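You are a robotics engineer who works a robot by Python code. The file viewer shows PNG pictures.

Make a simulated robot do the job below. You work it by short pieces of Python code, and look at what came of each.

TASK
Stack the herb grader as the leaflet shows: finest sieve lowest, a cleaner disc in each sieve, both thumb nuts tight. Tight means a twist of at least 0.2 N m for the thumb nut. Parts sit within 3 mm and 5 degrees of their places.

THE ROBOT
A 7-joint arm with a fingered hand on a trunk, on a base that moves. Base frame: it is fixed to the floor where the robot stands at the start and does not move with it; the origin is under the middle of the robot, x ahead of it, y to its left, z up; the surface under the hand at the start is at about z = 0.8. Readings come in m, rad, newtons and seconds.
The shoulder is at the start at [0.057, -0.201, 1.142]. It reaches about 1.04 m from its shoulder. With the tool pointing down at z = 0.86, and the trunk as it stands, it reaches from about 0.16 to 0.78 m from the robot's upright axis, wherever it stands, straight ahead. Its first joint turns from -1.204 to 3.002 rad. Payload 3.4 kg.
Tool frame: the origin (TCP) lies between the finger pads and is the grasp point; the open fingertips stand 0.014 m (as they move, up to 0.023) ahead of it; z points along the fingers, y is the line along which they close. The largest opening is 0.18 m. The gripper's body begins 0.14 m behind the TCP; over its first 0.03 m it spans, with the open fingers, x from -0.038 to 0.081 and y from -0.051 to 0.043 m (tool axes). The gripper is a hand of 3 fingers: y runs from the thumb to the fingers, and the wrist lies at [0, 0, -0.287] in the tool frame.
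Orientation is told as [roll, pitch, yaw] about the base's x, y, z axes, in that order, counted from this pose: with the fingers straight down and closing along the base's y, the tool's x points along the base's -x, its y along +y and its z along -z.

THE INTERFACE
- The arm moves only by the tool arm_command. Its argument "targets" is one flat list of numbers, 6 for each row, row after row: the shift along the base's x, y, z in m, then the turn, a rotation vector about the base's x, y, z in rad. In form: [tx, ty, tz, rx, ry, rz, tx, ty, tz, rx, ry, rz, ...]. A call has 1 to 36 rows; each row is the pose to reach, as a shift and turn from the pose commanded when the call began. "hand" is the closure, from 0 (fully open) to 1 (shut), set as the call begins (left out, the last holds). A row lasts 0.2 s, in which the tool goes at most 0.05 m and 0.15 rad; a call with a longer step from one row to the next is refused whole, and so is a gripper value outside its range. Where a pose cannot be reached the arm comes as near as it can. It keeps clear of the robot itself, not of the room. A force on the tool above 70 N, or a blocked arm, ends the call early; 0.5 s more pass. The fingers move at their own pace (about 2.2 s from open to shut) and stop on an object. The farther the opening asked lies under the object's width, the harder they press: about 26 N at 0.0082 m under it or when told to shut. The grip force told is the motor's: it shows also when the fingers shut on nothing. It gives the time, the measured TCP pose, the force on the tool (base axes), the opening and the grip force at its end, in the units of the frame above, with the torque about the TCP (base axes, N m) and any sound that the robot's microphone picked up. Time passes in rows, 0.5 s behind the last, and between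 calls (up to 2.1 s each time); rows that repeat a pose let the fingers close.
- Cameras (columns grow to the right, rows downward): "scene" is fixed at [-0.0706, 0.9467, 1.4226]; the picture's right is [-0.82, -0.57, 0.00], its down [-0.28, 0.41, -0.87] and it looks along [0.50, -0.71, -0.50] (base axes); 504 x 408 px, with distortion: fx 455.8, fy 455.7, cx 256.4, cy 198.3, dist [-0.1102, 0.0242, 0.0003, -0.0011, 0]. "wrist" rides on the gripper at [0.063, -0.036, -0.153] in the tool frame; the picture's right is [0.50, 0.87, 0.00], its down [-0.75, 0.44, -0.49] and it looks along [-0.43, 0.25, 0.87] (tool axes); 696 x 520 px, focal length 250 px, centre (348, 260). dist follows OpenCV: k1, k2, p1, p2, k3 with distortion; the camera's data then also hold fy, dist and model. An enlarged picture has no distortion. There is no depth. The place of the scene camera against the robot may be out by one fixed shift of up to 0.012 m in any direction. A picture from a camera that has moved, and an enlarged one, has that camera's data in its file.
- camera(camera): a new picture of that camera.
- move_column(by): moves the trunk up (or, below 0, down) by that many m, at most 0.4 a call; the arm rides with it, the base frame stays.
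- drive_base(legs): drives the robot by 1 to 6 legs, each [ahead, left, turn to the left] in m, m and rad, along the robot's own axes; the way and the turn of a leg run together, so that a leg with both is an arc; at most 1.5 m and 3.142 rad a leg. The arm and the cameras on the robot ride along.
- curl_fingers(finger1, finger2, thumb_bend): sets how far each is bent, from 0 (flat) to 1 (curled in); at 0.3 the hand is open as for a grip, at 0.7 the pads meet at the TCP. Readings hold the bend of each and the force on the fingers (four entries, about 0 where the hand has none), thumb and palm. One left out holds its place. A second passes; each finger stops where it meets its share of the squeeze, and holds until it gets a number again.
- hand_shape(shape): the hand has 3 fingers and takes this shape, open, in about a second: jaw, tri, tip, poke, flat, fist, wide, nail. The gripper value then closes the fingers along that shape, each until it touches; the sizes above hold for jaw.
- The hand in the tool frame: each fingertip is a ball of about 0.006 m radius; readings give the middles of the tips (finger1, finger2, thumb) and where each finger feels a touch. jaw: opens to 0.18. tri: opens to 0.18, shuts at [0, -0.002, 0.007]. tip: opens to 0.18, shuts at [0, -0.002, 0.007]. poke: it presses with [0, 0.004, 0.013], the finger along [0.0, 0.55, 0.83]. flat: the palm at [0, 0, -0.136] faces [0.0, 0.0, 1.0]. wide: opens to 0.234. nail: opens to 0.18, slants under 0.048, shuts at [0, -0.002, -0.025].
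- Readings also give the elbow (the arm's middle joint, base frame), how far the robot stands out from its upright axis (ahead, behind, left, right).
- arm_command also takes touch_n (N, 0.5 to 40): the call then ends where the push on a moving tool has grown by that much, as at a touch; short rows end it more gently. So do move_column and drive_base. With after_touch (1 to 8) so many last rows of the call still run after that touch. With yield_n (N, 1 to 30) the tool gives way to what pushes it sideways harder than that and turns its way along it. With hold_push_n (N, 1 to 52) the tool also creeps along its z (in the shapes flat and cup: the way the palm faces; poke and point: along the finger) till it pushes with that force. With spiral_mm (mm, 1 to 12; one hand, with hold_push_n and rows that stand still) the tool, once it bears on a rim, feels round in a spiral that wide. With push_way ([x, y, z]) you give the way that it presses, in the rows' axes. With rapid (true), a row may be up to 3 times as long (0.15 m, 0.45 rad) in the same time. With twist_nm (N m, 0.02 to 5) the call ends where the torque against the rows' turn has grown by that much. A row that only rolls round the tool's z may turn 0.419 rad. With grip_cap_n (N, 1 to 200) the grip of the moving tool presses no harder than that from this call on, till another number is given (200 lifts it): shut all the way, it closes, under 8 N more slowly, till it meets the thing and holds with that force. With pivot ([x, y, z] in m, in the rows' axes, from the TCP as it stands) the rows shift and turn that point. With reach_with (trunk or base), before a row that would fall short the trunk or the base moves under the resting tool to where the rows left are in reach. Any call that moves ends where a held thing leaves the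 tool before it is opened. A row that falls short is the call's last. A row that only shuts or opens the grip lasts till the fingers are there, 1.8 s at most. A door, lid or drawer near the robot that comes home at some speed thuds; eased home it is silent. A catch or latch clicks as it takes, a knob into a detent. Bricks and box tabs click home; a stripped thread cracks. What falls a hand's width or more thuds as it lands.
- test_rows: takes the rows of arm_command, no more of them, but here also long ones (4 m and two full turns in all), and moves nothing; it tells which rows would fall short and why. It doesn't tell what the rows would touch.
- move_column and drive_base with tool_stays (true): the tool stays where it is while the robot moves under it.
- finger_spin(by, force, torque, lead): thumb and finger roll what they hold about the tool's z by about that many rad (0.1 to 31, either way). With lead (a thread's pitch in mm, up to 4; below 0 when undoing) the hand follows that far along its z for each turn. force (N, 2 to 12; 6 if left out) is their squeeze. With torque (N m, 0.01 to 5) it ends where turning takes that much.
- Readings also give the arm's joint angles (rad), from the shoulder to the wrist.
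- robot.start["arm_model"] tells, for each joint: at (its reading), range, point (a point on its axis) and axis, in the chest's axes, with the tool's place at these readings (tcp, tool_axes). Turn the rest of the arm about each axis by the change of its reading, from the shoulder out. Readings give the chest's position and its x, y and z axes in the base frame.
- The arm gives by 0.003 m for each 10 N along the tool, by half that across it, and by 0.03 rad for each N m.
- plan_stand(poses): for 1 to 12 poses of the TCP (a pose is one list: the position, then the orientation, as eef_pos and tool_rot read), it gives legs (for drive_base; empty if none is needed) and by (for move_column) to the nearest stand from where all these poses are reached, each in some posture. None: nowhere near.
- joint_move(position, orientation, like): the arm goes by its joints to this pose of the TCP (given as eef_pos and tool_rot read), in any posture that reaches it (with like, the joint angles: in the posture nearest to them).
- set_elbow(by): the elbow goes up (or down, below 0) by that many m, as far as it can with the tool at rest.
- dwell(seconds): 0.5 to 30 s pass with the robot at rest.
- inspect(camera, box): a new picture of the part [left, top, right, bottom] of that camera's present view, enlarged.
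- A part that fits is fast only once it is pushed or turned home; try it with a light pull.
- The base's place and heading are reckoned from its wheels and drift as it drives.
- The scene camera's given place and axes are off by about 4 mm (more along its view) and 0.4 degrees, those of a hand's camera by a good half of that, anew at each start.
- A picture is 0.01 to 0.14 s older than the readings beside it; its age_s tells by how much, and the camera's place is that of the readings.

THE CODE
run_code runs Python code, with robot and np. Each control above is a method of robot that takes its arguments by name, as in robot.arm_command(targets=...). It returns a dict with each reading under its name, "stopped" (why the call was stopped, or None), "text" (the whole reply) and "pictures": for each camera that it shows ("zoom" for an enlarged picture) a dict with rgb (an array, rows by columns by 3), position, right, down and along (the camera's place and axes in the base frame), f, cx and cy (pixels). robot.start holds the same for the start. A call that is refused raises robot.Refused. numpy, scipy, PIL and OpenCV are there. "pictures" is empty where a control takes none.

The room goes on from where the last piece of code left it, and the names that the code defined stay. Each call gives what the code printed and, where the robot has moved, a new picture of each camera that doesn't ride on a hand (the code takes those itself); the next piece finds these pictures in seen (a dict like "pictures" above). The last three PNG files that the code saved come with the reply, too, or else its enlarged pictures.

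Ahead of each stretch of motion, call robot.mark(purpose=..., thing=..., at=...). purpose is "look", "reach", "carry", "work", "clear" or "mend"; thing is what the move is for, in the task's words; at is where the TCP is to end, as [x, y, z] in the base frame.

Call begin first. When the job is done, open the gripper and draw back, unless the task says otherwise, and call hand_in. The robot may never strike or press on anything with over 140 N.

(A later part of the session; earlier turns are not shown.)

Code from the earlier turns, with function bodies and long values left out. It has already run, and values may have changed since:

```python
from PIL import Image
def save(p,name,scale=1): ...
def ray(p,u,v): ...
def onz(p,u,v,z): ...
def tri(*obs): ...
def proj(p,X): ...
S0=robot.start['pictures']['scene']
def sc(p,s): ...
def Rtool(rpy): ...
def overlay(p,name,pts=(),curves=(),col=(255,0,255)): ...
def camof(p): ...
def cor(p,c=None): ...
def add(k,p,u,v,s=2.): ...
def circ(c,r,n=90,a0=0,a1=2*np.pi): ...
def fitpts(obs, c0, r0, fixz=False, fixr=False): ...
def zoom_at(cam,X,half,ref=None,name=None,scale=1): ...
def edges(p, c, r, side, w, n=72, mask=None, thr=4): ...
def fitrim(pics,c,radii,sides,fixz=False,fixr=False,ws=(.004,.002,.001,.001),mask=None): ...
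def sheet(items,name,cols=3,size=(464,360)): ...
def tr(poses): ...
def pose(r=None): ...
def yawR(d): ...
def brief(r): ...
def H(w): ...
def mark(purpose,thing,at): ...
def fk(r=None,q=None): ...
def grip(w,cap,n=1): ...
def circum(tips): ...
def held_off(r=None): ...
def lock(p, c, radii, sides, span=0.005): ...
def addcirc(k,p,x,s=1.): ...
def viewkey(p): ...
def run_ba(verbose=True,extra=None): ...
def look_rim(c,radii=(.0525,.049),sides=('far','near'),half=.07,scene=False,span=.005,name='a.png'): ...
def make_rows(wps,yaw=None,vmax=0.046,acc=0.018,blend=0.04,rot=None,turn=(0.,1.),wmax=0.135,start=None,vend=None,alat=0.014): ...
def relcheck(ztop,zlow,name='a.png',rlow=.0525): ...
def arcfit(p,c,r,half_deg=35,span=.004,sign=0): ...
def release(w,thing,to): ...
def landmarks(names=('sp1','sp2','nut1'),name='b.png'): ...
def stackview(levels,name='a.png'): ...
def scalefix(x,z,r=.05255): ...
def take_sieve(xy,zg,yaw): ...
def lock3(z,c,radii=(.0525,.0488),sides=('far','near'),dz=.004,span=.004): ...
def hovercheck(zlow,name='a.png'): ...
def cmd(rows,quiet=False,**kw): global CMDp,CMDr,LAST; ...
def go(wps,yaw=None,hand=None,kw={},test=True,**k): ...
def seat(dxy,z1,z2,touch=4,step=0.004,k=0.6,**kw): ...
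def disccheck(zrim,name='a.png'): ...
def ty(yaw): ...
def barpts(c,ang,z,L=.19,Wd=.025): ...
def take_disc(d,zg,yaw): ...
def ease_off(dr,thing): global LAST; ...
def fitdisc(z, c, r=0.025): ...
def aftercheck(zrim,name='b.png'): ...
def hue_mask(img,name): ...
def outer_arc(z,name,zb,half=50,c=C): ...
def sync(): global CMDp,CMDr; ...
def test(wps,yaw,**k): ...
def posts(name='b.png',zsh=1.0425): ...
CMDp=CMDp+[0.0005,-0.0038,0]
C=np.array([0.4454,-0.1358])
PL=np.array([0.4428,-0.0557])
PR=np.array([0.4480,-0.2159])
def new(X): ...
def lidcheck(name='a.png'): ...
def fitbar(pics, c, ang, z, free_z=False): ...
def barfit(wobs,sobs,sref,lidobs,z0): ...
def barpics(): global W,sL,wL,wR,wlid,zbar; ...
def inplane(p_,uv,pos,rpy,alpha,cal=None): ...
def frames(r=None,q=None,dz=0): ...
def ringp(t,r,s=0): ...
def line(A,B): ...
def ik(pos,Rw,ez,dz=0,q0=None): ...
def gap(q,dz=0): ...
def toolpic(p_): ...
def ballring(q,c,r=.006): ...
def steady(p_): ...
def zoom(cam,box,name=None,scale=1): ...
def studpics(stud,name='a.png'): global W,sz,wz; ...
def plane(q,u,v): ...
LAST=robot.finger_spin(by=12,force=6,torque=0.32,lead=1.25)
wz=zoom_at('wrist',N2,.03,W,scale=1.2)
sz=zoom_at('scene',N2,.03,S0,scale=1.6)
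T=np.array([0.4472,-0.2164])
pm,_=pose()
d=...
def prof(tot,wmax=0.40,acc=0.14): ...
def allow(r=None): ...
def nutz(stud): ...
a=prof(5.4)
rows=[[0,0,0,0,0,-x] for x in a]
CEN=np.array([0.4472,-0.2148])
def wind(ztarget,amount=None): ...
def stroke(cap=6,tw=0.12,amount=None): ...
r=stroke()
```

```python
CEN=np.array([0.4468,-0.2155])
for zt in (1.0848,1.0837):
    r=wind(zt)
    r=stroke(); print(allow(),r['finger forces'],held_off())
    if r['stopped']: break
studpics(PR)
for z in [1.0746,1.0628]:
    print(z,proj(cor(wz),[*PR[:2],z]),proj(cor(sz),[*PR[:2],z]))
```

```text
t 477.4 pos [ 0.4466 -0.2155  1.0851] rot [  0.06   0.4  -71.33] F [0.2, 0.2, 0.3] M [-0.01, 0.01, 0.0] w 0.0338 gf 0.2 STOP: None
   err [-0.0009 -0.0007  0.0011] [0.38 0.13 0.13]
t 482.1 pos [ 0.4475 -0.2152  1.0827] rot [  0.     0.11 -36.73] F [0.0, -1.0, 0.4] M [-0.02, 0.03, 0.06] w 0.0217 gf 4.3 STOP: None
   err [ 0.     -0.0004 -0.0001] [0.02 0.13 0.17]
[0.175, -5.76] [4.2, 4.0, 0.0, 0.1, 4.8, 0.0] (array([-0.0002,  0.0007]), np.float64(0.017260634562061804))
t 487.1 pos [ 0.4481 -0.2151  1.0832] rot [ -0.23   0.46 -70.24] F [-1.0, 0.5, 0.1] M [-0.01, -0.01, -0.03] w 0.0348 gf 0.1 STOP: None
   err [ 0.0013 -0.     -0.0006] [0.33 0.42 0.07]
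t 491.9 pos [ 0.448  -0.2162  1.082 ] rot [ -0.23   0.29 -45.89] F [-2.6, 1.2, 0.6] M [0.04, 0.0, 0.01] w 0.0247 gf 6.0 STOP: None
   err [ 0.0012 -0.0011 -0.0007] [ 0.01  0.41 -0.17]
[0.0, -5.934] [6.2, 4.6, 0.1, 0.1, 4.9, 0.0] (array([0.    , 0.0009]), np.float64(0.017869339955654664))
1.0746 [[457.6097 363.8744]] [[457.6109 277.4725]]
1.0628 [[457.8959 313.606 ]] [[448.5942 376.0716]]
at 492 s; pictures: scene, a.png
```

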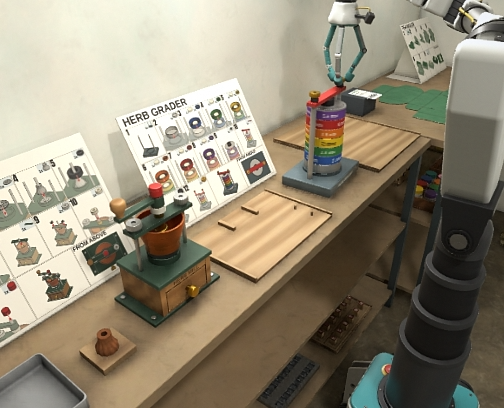

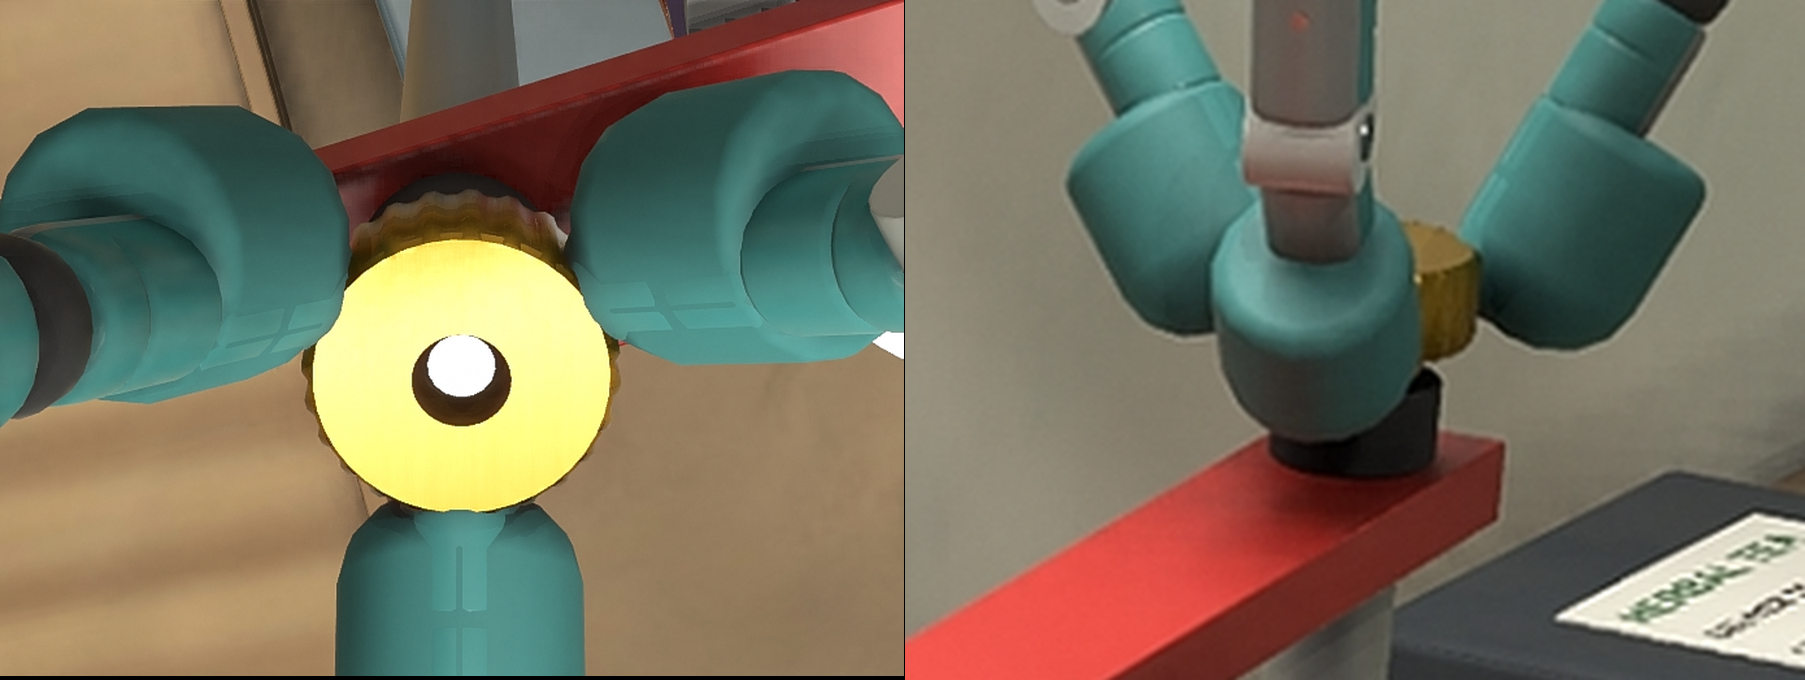

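```python
CEN=np.array([0.4472,-0.2155])
mark('work','thumb nut 2: tighten',(*CEN,1.0815))
r=wind(1.0822,amount=5.7)
v=[0.14,0.28,0.38,0.38,0.38,0.3,0.22]+[0.14]*25
a=np.cumsum(v); a=a[a<allow()[0]-0.05]
rows=[[0,0,0,0,0,0]]+[[0,0,-0.0004,0,0,-x] for x in a]
y0=pose()[1]; j0=LAST['joint angles'][6]
r=cmd(rows,hand=H(0.012),grip_cap_n=16,twist_nm=0.3)
print(r['text']); print('turned',r['joint angles'][6]-j0)
studpics(PR)
```

```text
t 496.9 pos [ 0.4457 -0.2162  1.0821] rot [  0.06   0.11 -79.18] F [0.4, 0.1, 0.3] M [0.02, 0.04, -0.01] w 0.0352 gf 0.1 STOP: None
   err [-0.0003 -0.0018 -0.0008] [ 0.11  0.02 -0.05]
t 504.4 pos [ 0.4455 -0.2129  1.083 ] rot [ 0.29  0.11 15.47] F [2.7, 3.0, 0.4] M [0.05, -0.05, 0.15] w 0.0259 gf 16.0 STOP: stopped in row 27: the torque grew by the amount asked; the commanded pose is now the measured one
   err [0. 0. 0.] [0. 0. 0.]
t: 504.4
eef_pos: [0.4455, -0.2129, 1.083]
tool_rot: [0.005, 0.002, 0.27]
force: [2.7, 3.0, 0.4]
moment: [0.05, -0.05, 0.15]
gripper_width: 0.0259
gripper_force: 16.0
shape: tip
bend: [0.73, 0.66, 0.63]
finger forces: [5.7, 19.2, 0.0, 0.2, 16.2, 0.1]
fingertips: [[-0.0082, 0.0127, -0.0014], [-0.0139, 0.0092, 0.005], [0.0009, -0.0189, 0.0068]]
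touch: [[-0.0083, 0.0111, 0.0041], [-0.0122, 0.007, 0.0061], [0.0006, -0.0154, 0.0055]]
joint angles: [1.684, 1.22, -1.307, 1.815, -1.461, 1.888, 1.906]
elbow: [0.1862, -0.4276, 1.26]
joints allow a turn about the tool's z of: [1.047, -4.887]
trunk travel left (down, up): [-0.345, 0.197]
robot x, y, heading: [-0.0002, 0.1249, -0.012]
stands out: [0.543, 0.262, 0.26, 0.633]
chest position: [0.0155, 0.1207, 1.2386]
chest axes: [[0.9991, -0.0123, -0.0417], [0.0125, 0.9999, 0.0046], [0.0416, -0.0051, 0.9991]]
stopped in row 27: the torque grew by the amount asked; the commanded pose is now the measured one
turned 4.636
at 504 s; pictures: scene, a.png
```

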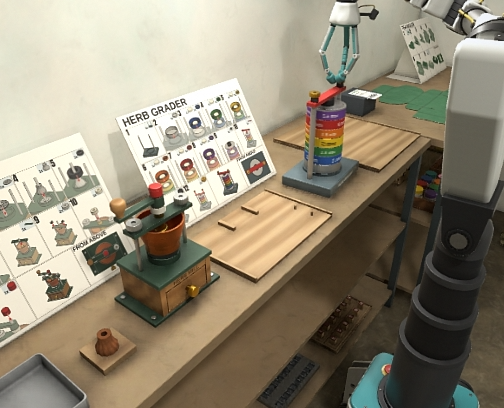

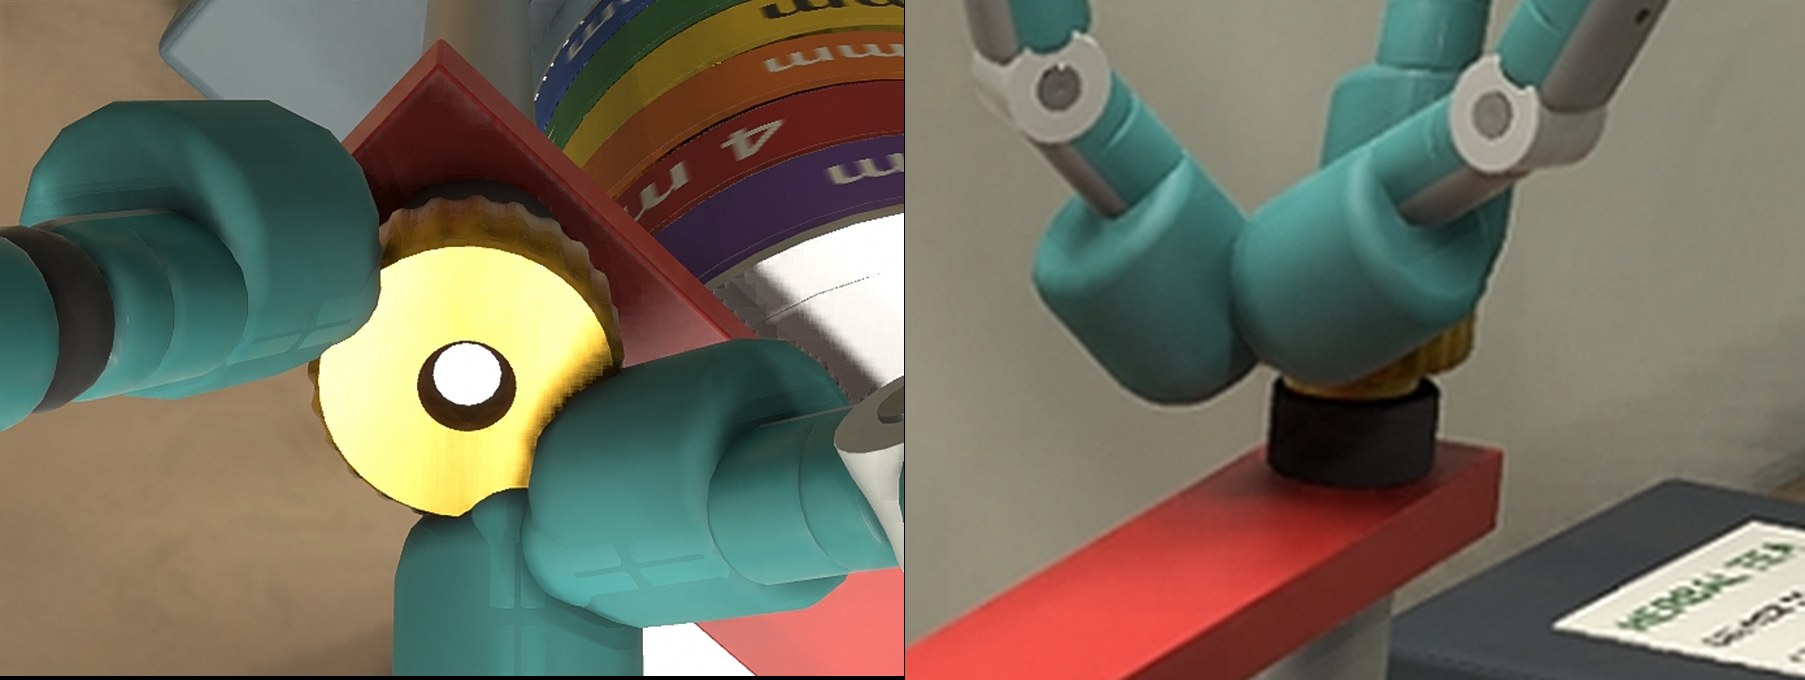

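```python
mark('mend','thumb nut 2: grip anew, lower on the knurl',(0.4470,-0.2155,1.0778))
r=cmd(np.zeros((1,6)),hand=H(0.036)); print(r['fingertips'],r['finger forces'])
pm,_=pose(); d=np.r_[0.4470,-0.2155,1.0778]-pm
r=cmd([[*(d*0.4),0,0,0.1],[*(d*0.8),0,0,0.22],[*d,0,0,0.3]],touch_n=5); print(r['fingertips'],r['finger forces'],allow())
studpics(PR)
```

```text
t 506.0 pos [ 0.4453 -0.215   1.0819] rot [ 0.4   0.23 15.36] F [-0.1, 0.7, 0.4] M [0.0, -0.01, -0.03] w 0.0357 gf 0.1 STOP: None
   err [-0.0002 -0.0021 -0.0011] [ 0.08  0.14 -0.11]
[[0.0222, 0.0121, 0.0081], [-0.0223, 0.0133, 0.008], [-0.0004, -0.0238, 0.007]] [0.1, 0.0, 0.1, 0.0, 0.0, 0.1]
t 507.1 pos [ 0.446  -0.2174  1.0787] rot [ 0.06  0.06 32.37] F [0.6, 0.5, 0.9] M [0.03, 0.03, 0.02] w 0.0355 gf 0.1 STOP: None
   err [-0.0012 -0.004  -0.0002] [-0.16 -0.17 -0.29]
[[0.0204, 0.0122, 0.0083], [-0.0223, 0.0133, 0.008], [-0.0004, -0.0238, 0.007]] [0.0, 0.0, 0.1, 0.0, 0.0, 0.1] [1.396, -4.538]
at 507 s; pictures: scene, a.png
```

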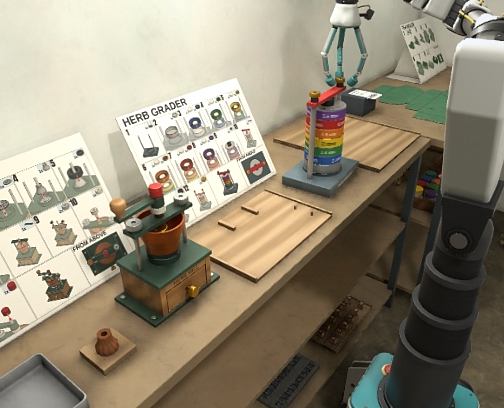

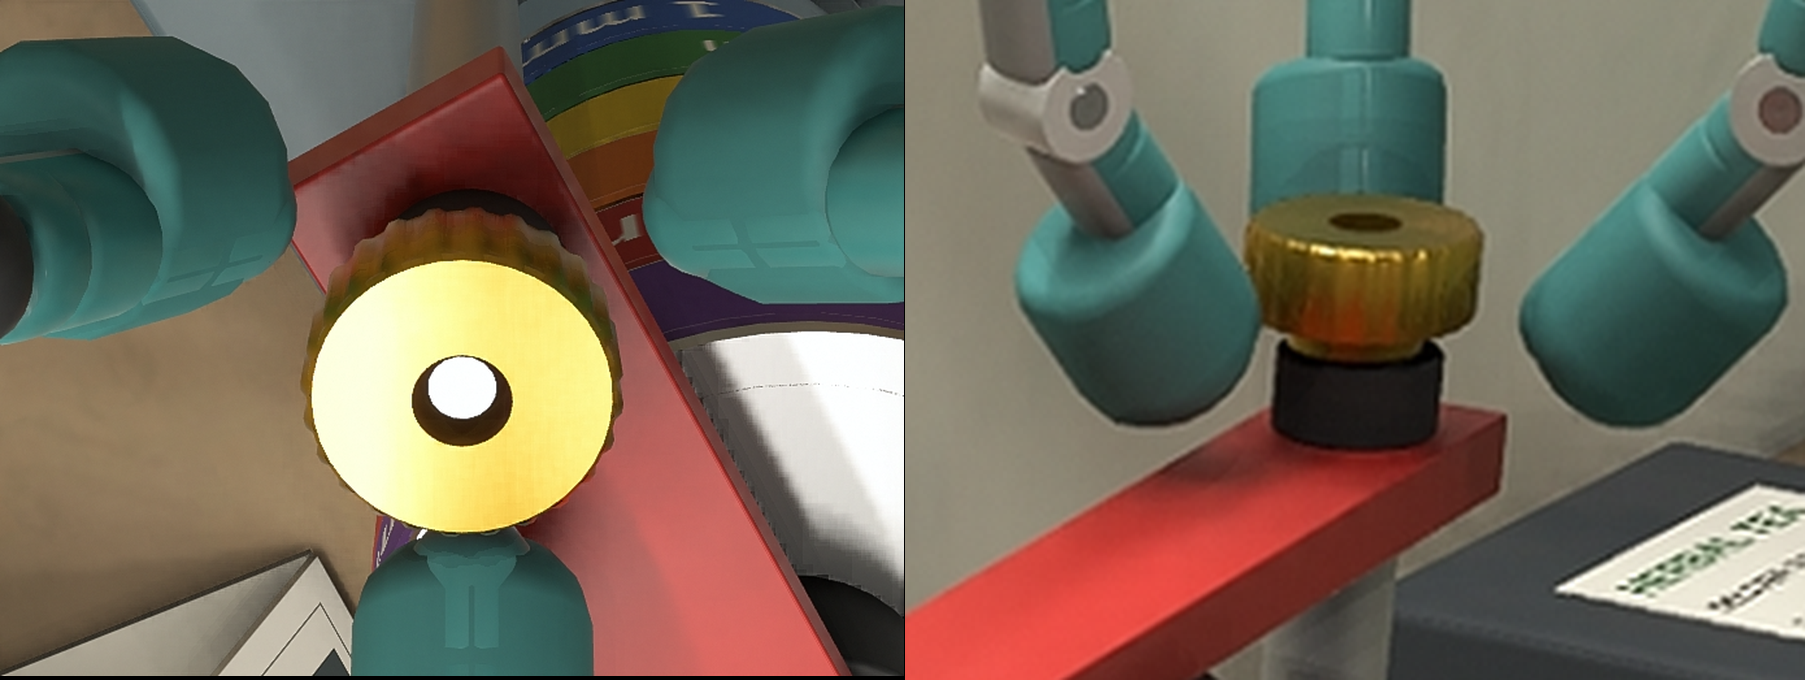

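```python
sync()
mark('work','thumb nut 2: tighten',(0.4470,-0.2155,1.0787))
r=cmd([[0.0009,0.0018,0,0,0,0]]*3,hand=H(0.012),grip_cap_n=16); print(r['fingertips'],r['finger forces'])
j0=r['joint angles'][6]
rows=[[0,0,0,0,0,-0.04*i] for i in range(1,26)]
r=cmd(rows,twist_nm=0.28); print(r['fingertips'],r['finger forces'],'turned',r['joint angles'][6]-j0)
studpics(PR)
```

```text
t 508.6 pos [ 0.4465 -0.2148  1.0761] rot [ 0.11  0.06 32.37] F [-0.5, -2.1, 0.8] M [0.04, 0.0, 0.01] w 0.0257 gf 10.7 STOP: None
   err [-0.0004  0.0008 -0.0026] [ 0.05  0.03 -0.  ]
[[0.0147, 0.0076, 0.0059], [-0.0148, 0.0086, 0.0067], [0.0003, -0.0171, 0.0052]] [8.6, 8.8, 0.0, 0.0, 10.6, 0.0]
t 517.2 pos [ 0.4451 -0.2159  1.0772] rot [  0.     0.29 -24.29] F [-4.0, -5.0, -0.1] M [-0.04, 0.01, 0.31] w 0.0244 gf 16.1 STOP: None
   err [-0.0018 -0.0003 -0.0015] [0.04 0.23 0.63]
[[0.0155, 0.0041, 0.0058], [-0.0147, 0.0096, 0.0072], [0.0003, -0.014, 0.0068]] [20.2, 16.1, 0.0, 0.0, 10.7, 0.0] turned 0.9840000000000002
at 517 s; pictures: scene, a.png
```

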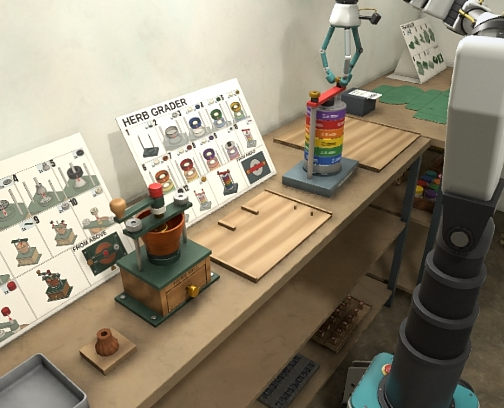

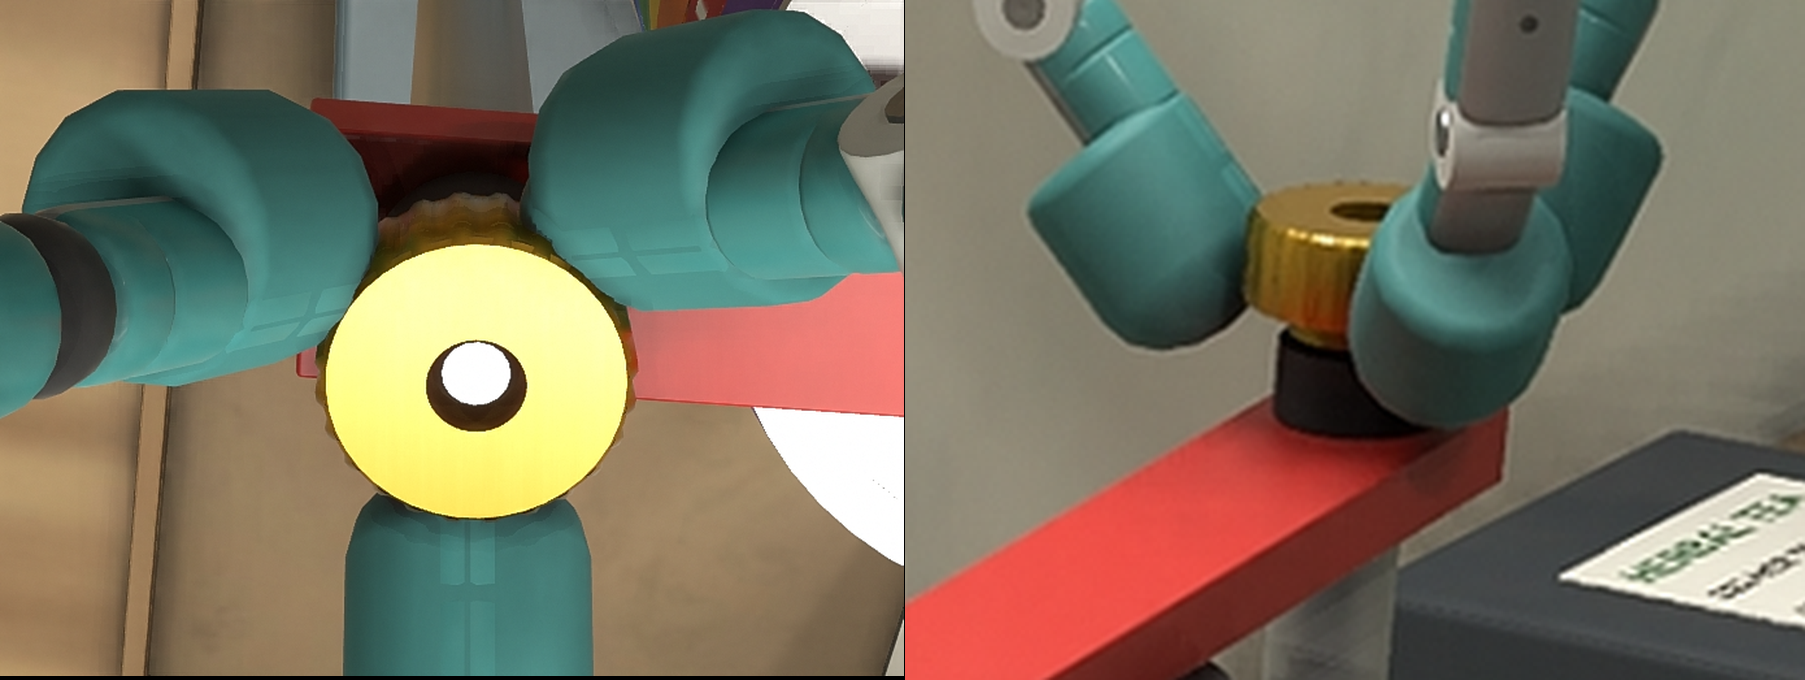

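```python
print(LAST.get('touch'))
rr=robot.camera(camera='wrist'); print([k for k in rr.keys()], rr.get('moment'))
if rr.get('moment') is not None:
    print([robot.camera(camera='wrist')['moment'][2] for _ in range(5)])
```

```text
[[0.0115, 0.0037, 0.006], [-0.013, 0.0083, 0.0067], [0.0004, -0.0107, 0.0058]]
['stopped', 'text', 'taken', 'pictures'] None
at 517 s; pictures: none, as the robot has not moved
```

```python
mark('clear','thumb nut 2',(0.447,-0.2155,1.11))
r=cmd(np.zeros((1,6)),hand=H(0.042)); print(r['fingertips'],r['finger forces']); sync()
T1=np.array([0.4433,-0.0554])
mark('reach','thumb nut 1 (check its twist)',(*T1,1.0775))
wps=[(CMDp[0]+0.001,CMDp[1],1.125),(T1[0],T1[1],1.125),(T1[0],T1[1],1.092)]
r=go(wps,60,blend=[0.028,0.028],turn=(0.1,0.85))
pm,_=pose(); d=T1-pm[:2]+0.3*(pm-CMDp)[:2]; dz=1.0775-pm[2]
r=cmd([[*(d*min(1,i/2)),dz*i/4,0,0,0] for i in range(1,5)],touch_n=4); print(r['finger forces'],allow())
studpics(PL)
```

```text
t 520.6 pos [ 0.4458 -0.218   1.0771] rot [ -0.06   0.06 -24.75] F [-0.2, 1.0, 0.9] M [-0.02, -0.01, -0.01] w 0.0399 gf 0.0 STOP: None
   err [-0.0011 -0.0024 -0.0016] [-0.1   0.05  0.17]
[[0.0241, 0.0141, 0.0072], [-0.0233, 0.0141, 0.0074], [-0.0002, -0.0274, 0.0083]] [0.0, 0.0, 0.0, 0.0, 0.1, 0.0]
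t 524.0 pos [ 0.4444 -0.0514  1.091 ] rot [ 0.23  0.23 59.99] F [-0.1, 0.6, -0.1] M [0.01, 0.01, 0.02] w 0.0399 gf 0.0 STOP: None
   err [ 0.0011  0.004  -0.001 ] [-0.08  0.31 -0.01]
t 525.4 pos [ 0.4453 -0.0546  1.0791] rot [ 0.11  0.06 59.87] F [-0.5, -0.3, 0.1] M [0.08, -0.02, -0.04] w 0.0399 gf 0.1 STOP: None
   err [0.0028 0.0036 0.0006] [ 0.01  0.13 -0.13]
[0.1, 0.0, 0.0, 0.0, 0.0, 0.0] [1.396, -4.538]
at 525 s; pictures: scene, a.png
```

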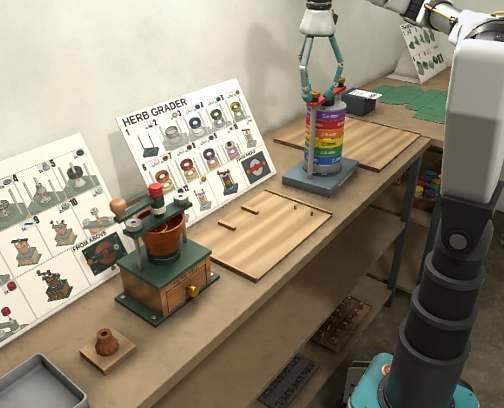

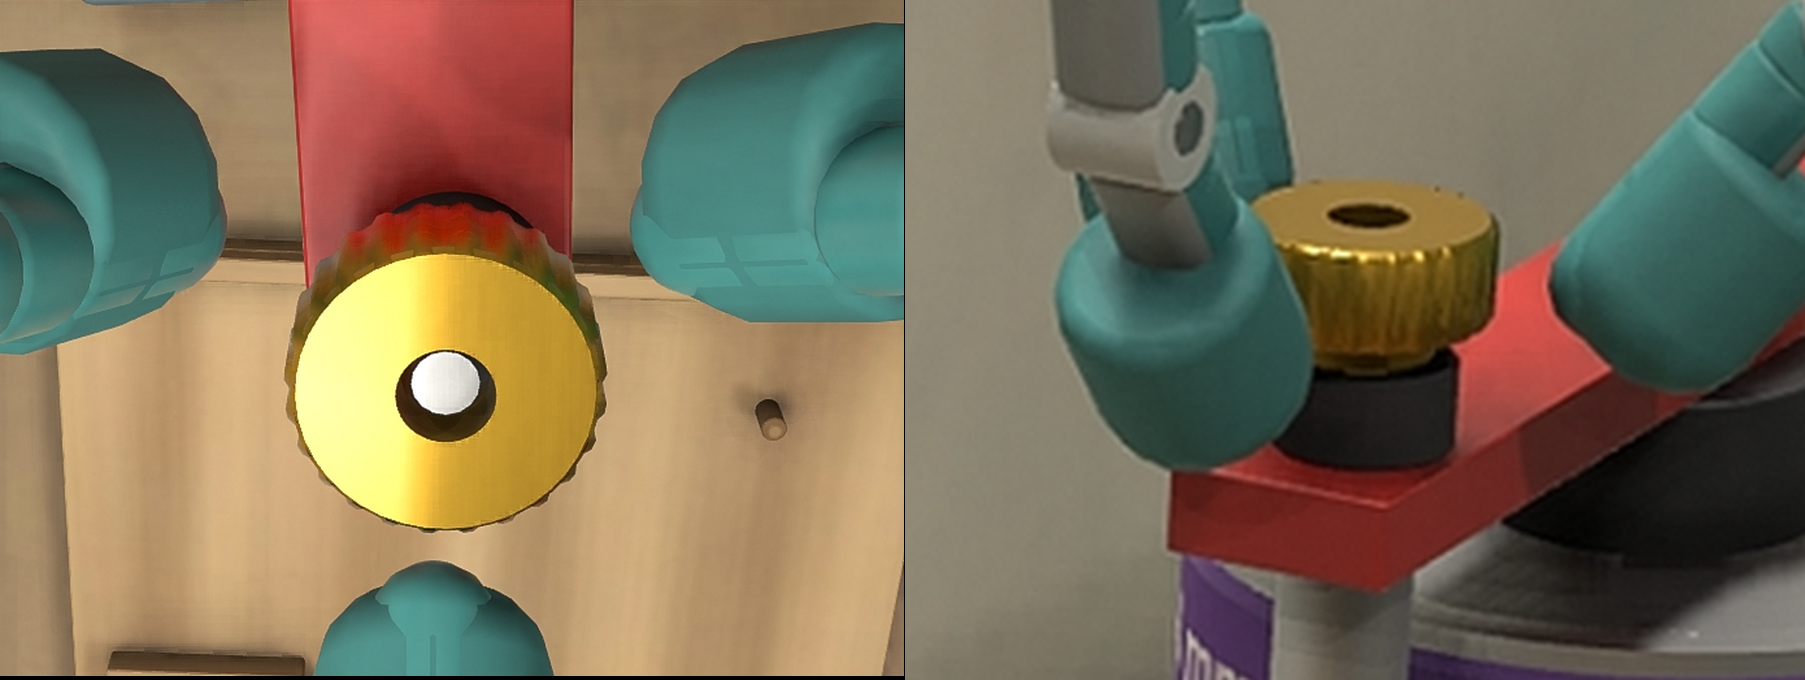

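```python
sync()
mark('work','thumb nut 1: check that it is tight',(*T1,1.0772))
r=cmd([[-0.002,-0.0007,-0.0015,0,0,0]]*5,hand=H(0.012),grip_cap_n=16); print(r['fingertips'],r['finger forces'])
j0=r['joint angles'][6]
rows=[[0,0,0,0,0,-0.04*i] for i in range(1,28)]
r=cmd(rows,twist_nm=0.28); print(r['fingertips'],r['finger forces'],r.get('touch'),'turned',r['joint angles'][6]-j0)
studpics(PL)
```

```text
t 526.7 pos [ 0.444  -0.0549  1.0774] rot [ 0.06  0.06 59.76] F [2.9, -0.2, 0.0] M [0.0, -0.02, -0.05] w 0.0221 gf 15.9 STOP: None
   err [ 0.0007  0.0004 -0.0002] [-0.03 -0.05 -0.11]
[[0.0139, 0.0095, 0.007], [-0.015, 0.0074, 0.0073], [-0.0002, -0.0159, 0.0076]] [14.4, 15.6, 0.0, 0.0, 17.7, 0.1]
t 530.0 pos [ 0.444  -0.0545  1.0774] rot [ 0.29 -0.11 39.36] F [3.7, -0.6, -0.4] M [-0.02, -0.02, 0.31] w 0.022 gf 16.2 STOP: stopped in row 11: the torque grew by the amount asked; the commanded pose is now the measured one
   err [0. 0. 0.] [0. 0. 0.]
[[0.0145, 0.0064, 0.0077], [-0.013, 0.0105, 0.0063], [-0.0002, -0.0159, 0.0076]] [15.5, 17.6, 0.0, 0.1, 19.0, 0.1] [[0.0121, 0.0054, 0.0065], [-0.0108, 0.0078, 0.0072], [0.0013, -0.0125, 0.0067]] turned 0.3560000000000001
at 530 s; pictures: scene, a.png
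```

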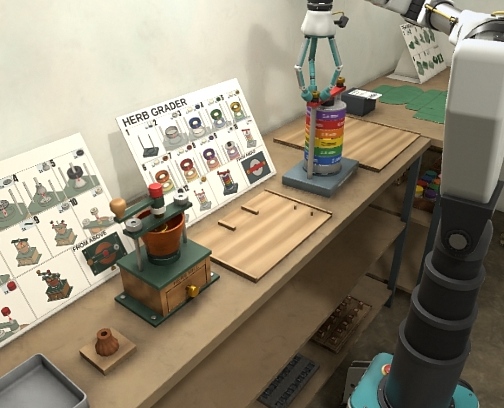

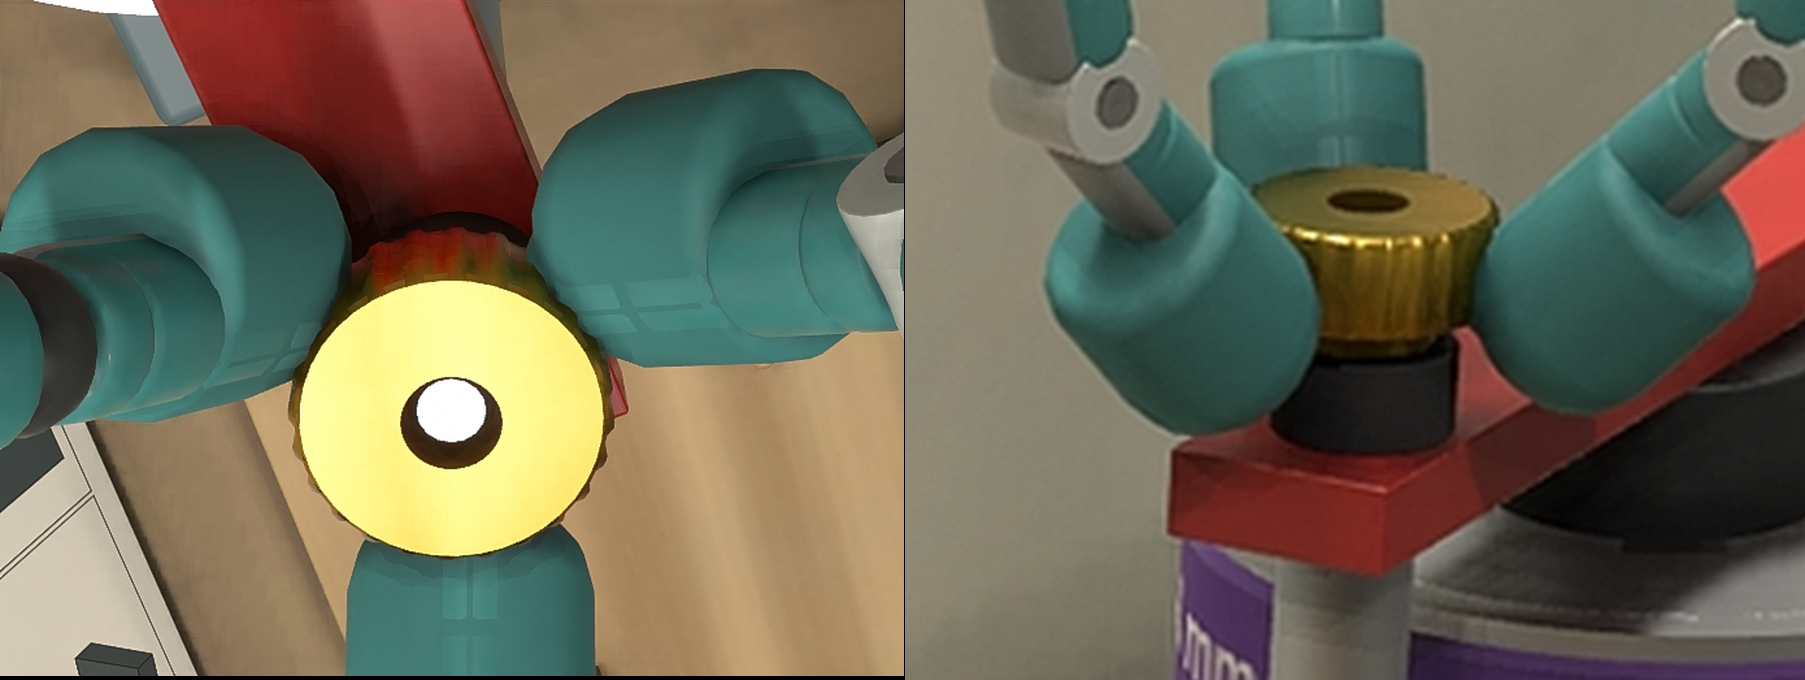

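```python
mark('clear','thumb nut 1 and the herb grader',(0.34,0.03,1.17))
r=cmd(np.zeros((1,6)),hand=H(0.045)); print(r['finger forces']); sync()
r=go([(CMDp[0],CMDp[1],1.15),(0.34,0.03,1.17)],hand=H(0.09),blend=[0.04])
print(r['finger forces'],r.get('sound'))
sz=zoom_at('scene',(C[0],C[1],0.95),.14,S0,scale=2)
W=steady(robot.camera(camera='wrist')['pictures']['wrist'])
wz=zoom_at('wrist',(C[0],C[1],0.98),.13,W,scale=1.4)
Image.fromarray(sz['rgb']).save('a.png'); Image.fromarray(wz['rgb']).save('b.png')
lz=zoom('scene',[110,70,290,216],None,2); Image.fromarray(lz['rgb']).save('c.png')
```

```text
t 531.1 pos [ 0.4428 -0.0561  1.0762] rot [ 0.4  -0.06 38.85] F [0.8, -0.2, 0.8] M [-0.01, 0.04, -0.06] w 0.045 gf 0.1 STOP: None
   err [-0.0012 -0.0016 -0.0012] [ 0.05  0.12 -0.52]
[0.0, 0.0, 0.0, 0.0, 0.0, 0.1]
t 533.2 pos [0.3393 0.03   1.1723] rot [ 0.23 -0.23 38.62] F [0.6, -0.4, -0.1] M [0.02, 0.01, 0.0] w 0.0894 gf 0.1 STOP: None
   err [-0.0007  0.      0.0023] [-0.03 -0.24 -0.23]
[0.0, 0.0, 0.1, 0.0, 0.0, 0.0] None
at 533 s; pictures: scene, a.png, b.png, c.png
```

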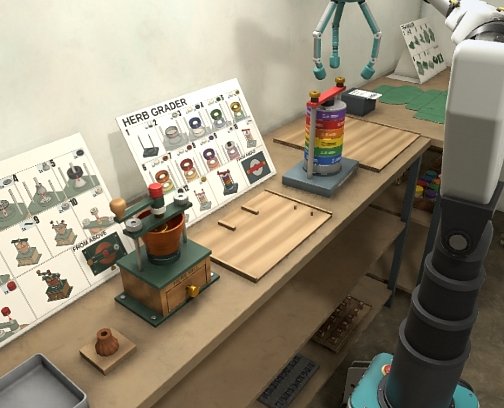

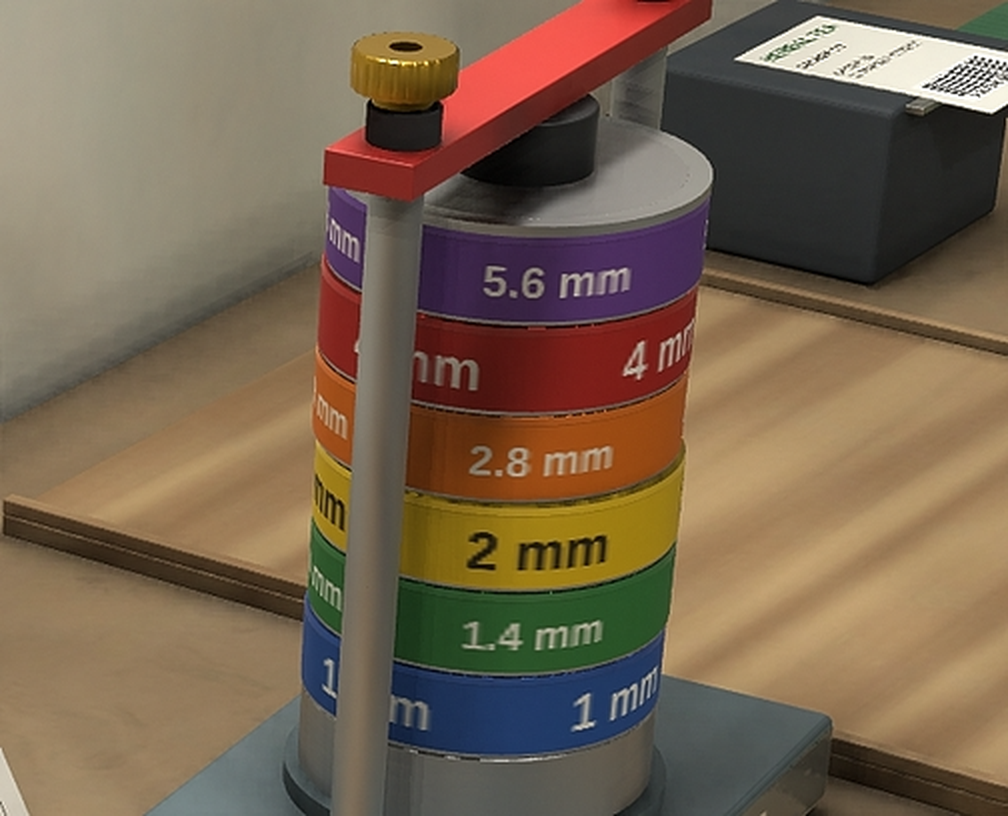

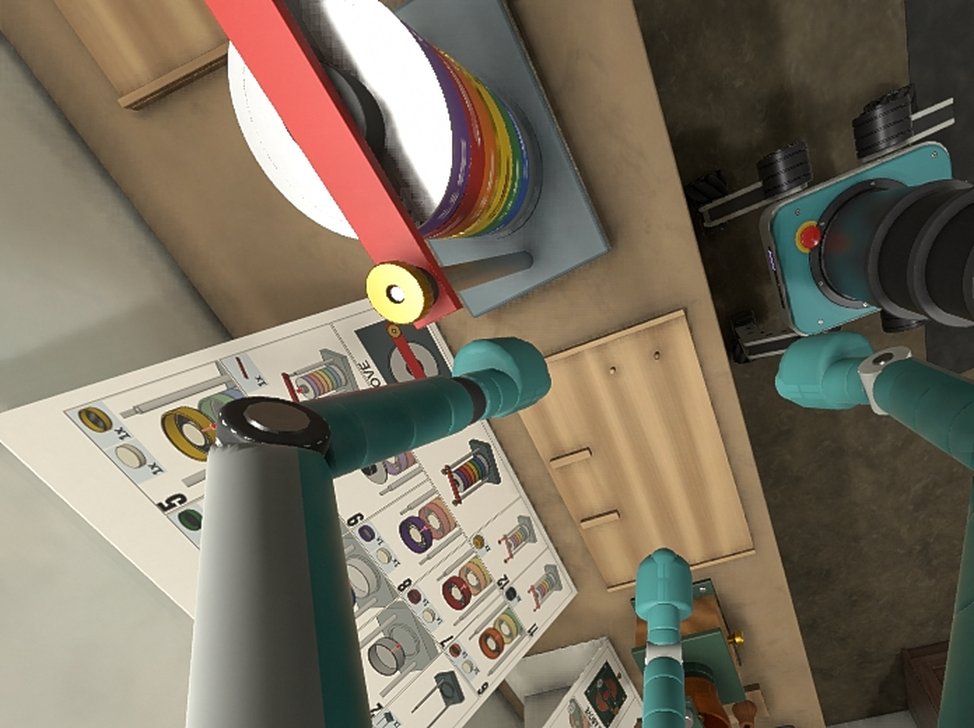

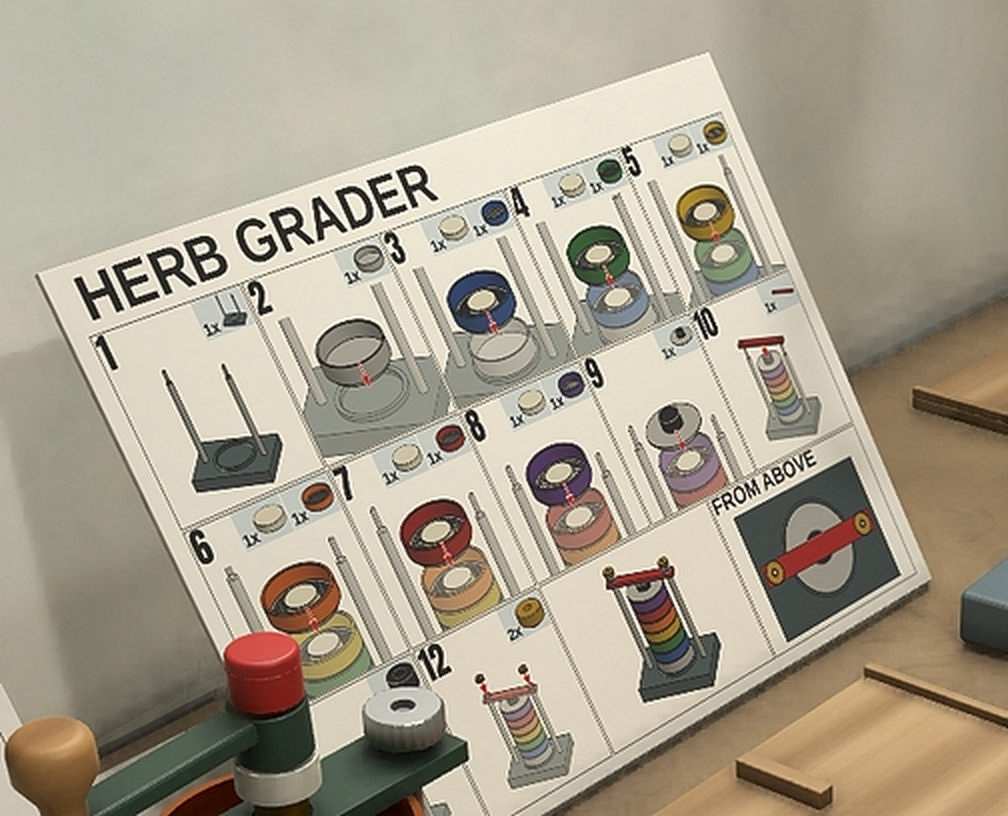

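```python
sz=zoom('scene',[284,62,368,130],None,2); Image.fromarray(sz['rgb']).save('a.png')
sz=zoom('scene',[270,100,430,230],None,2); Image.fromarray(sz['rgb']).save('b.png')
```

```text
at 533 s; pictures: a.png, b.png
```

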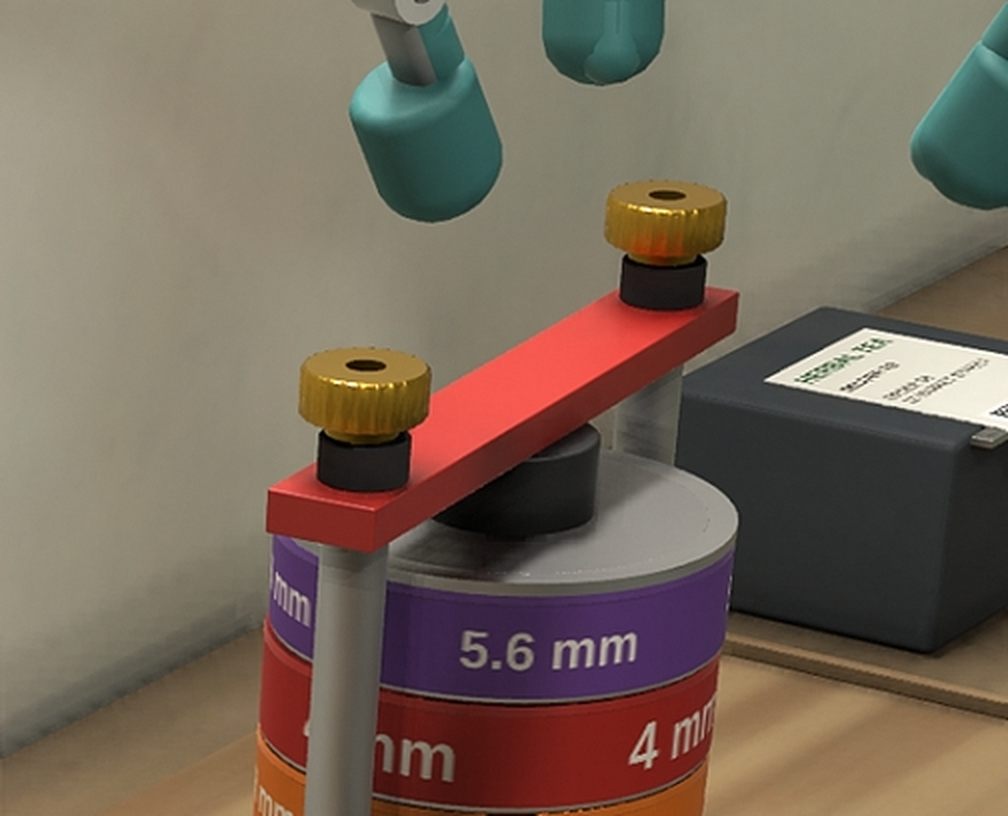

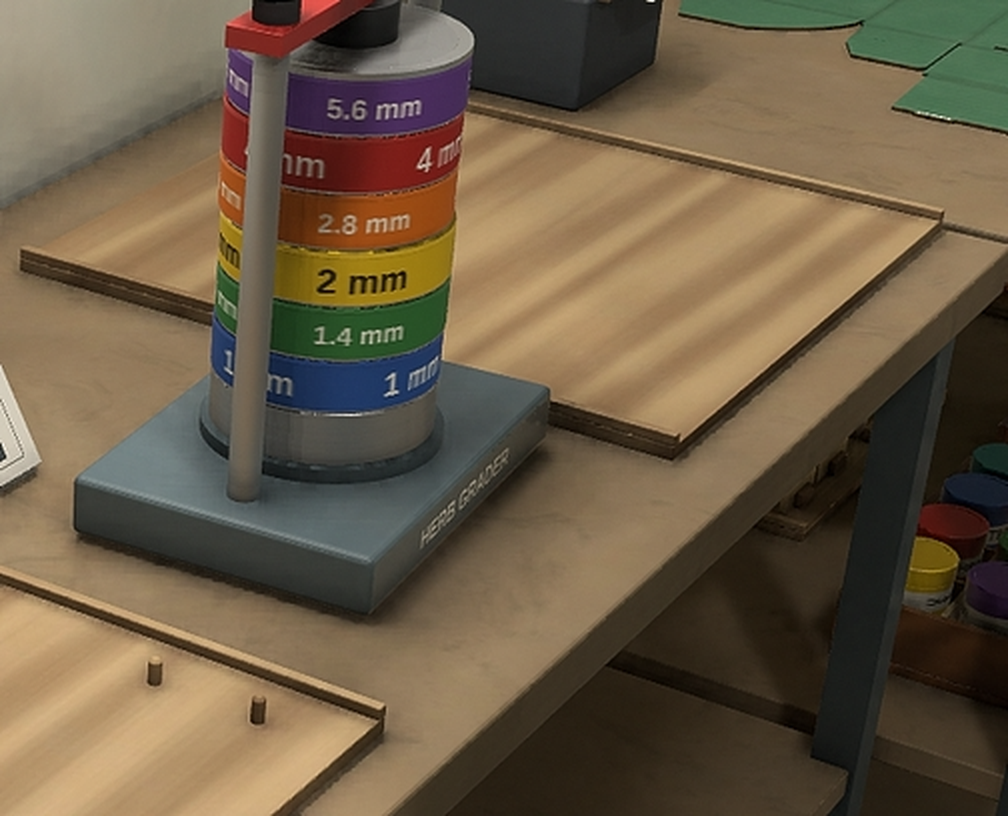

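Request:
hand_in()

```text
Handed in.
```

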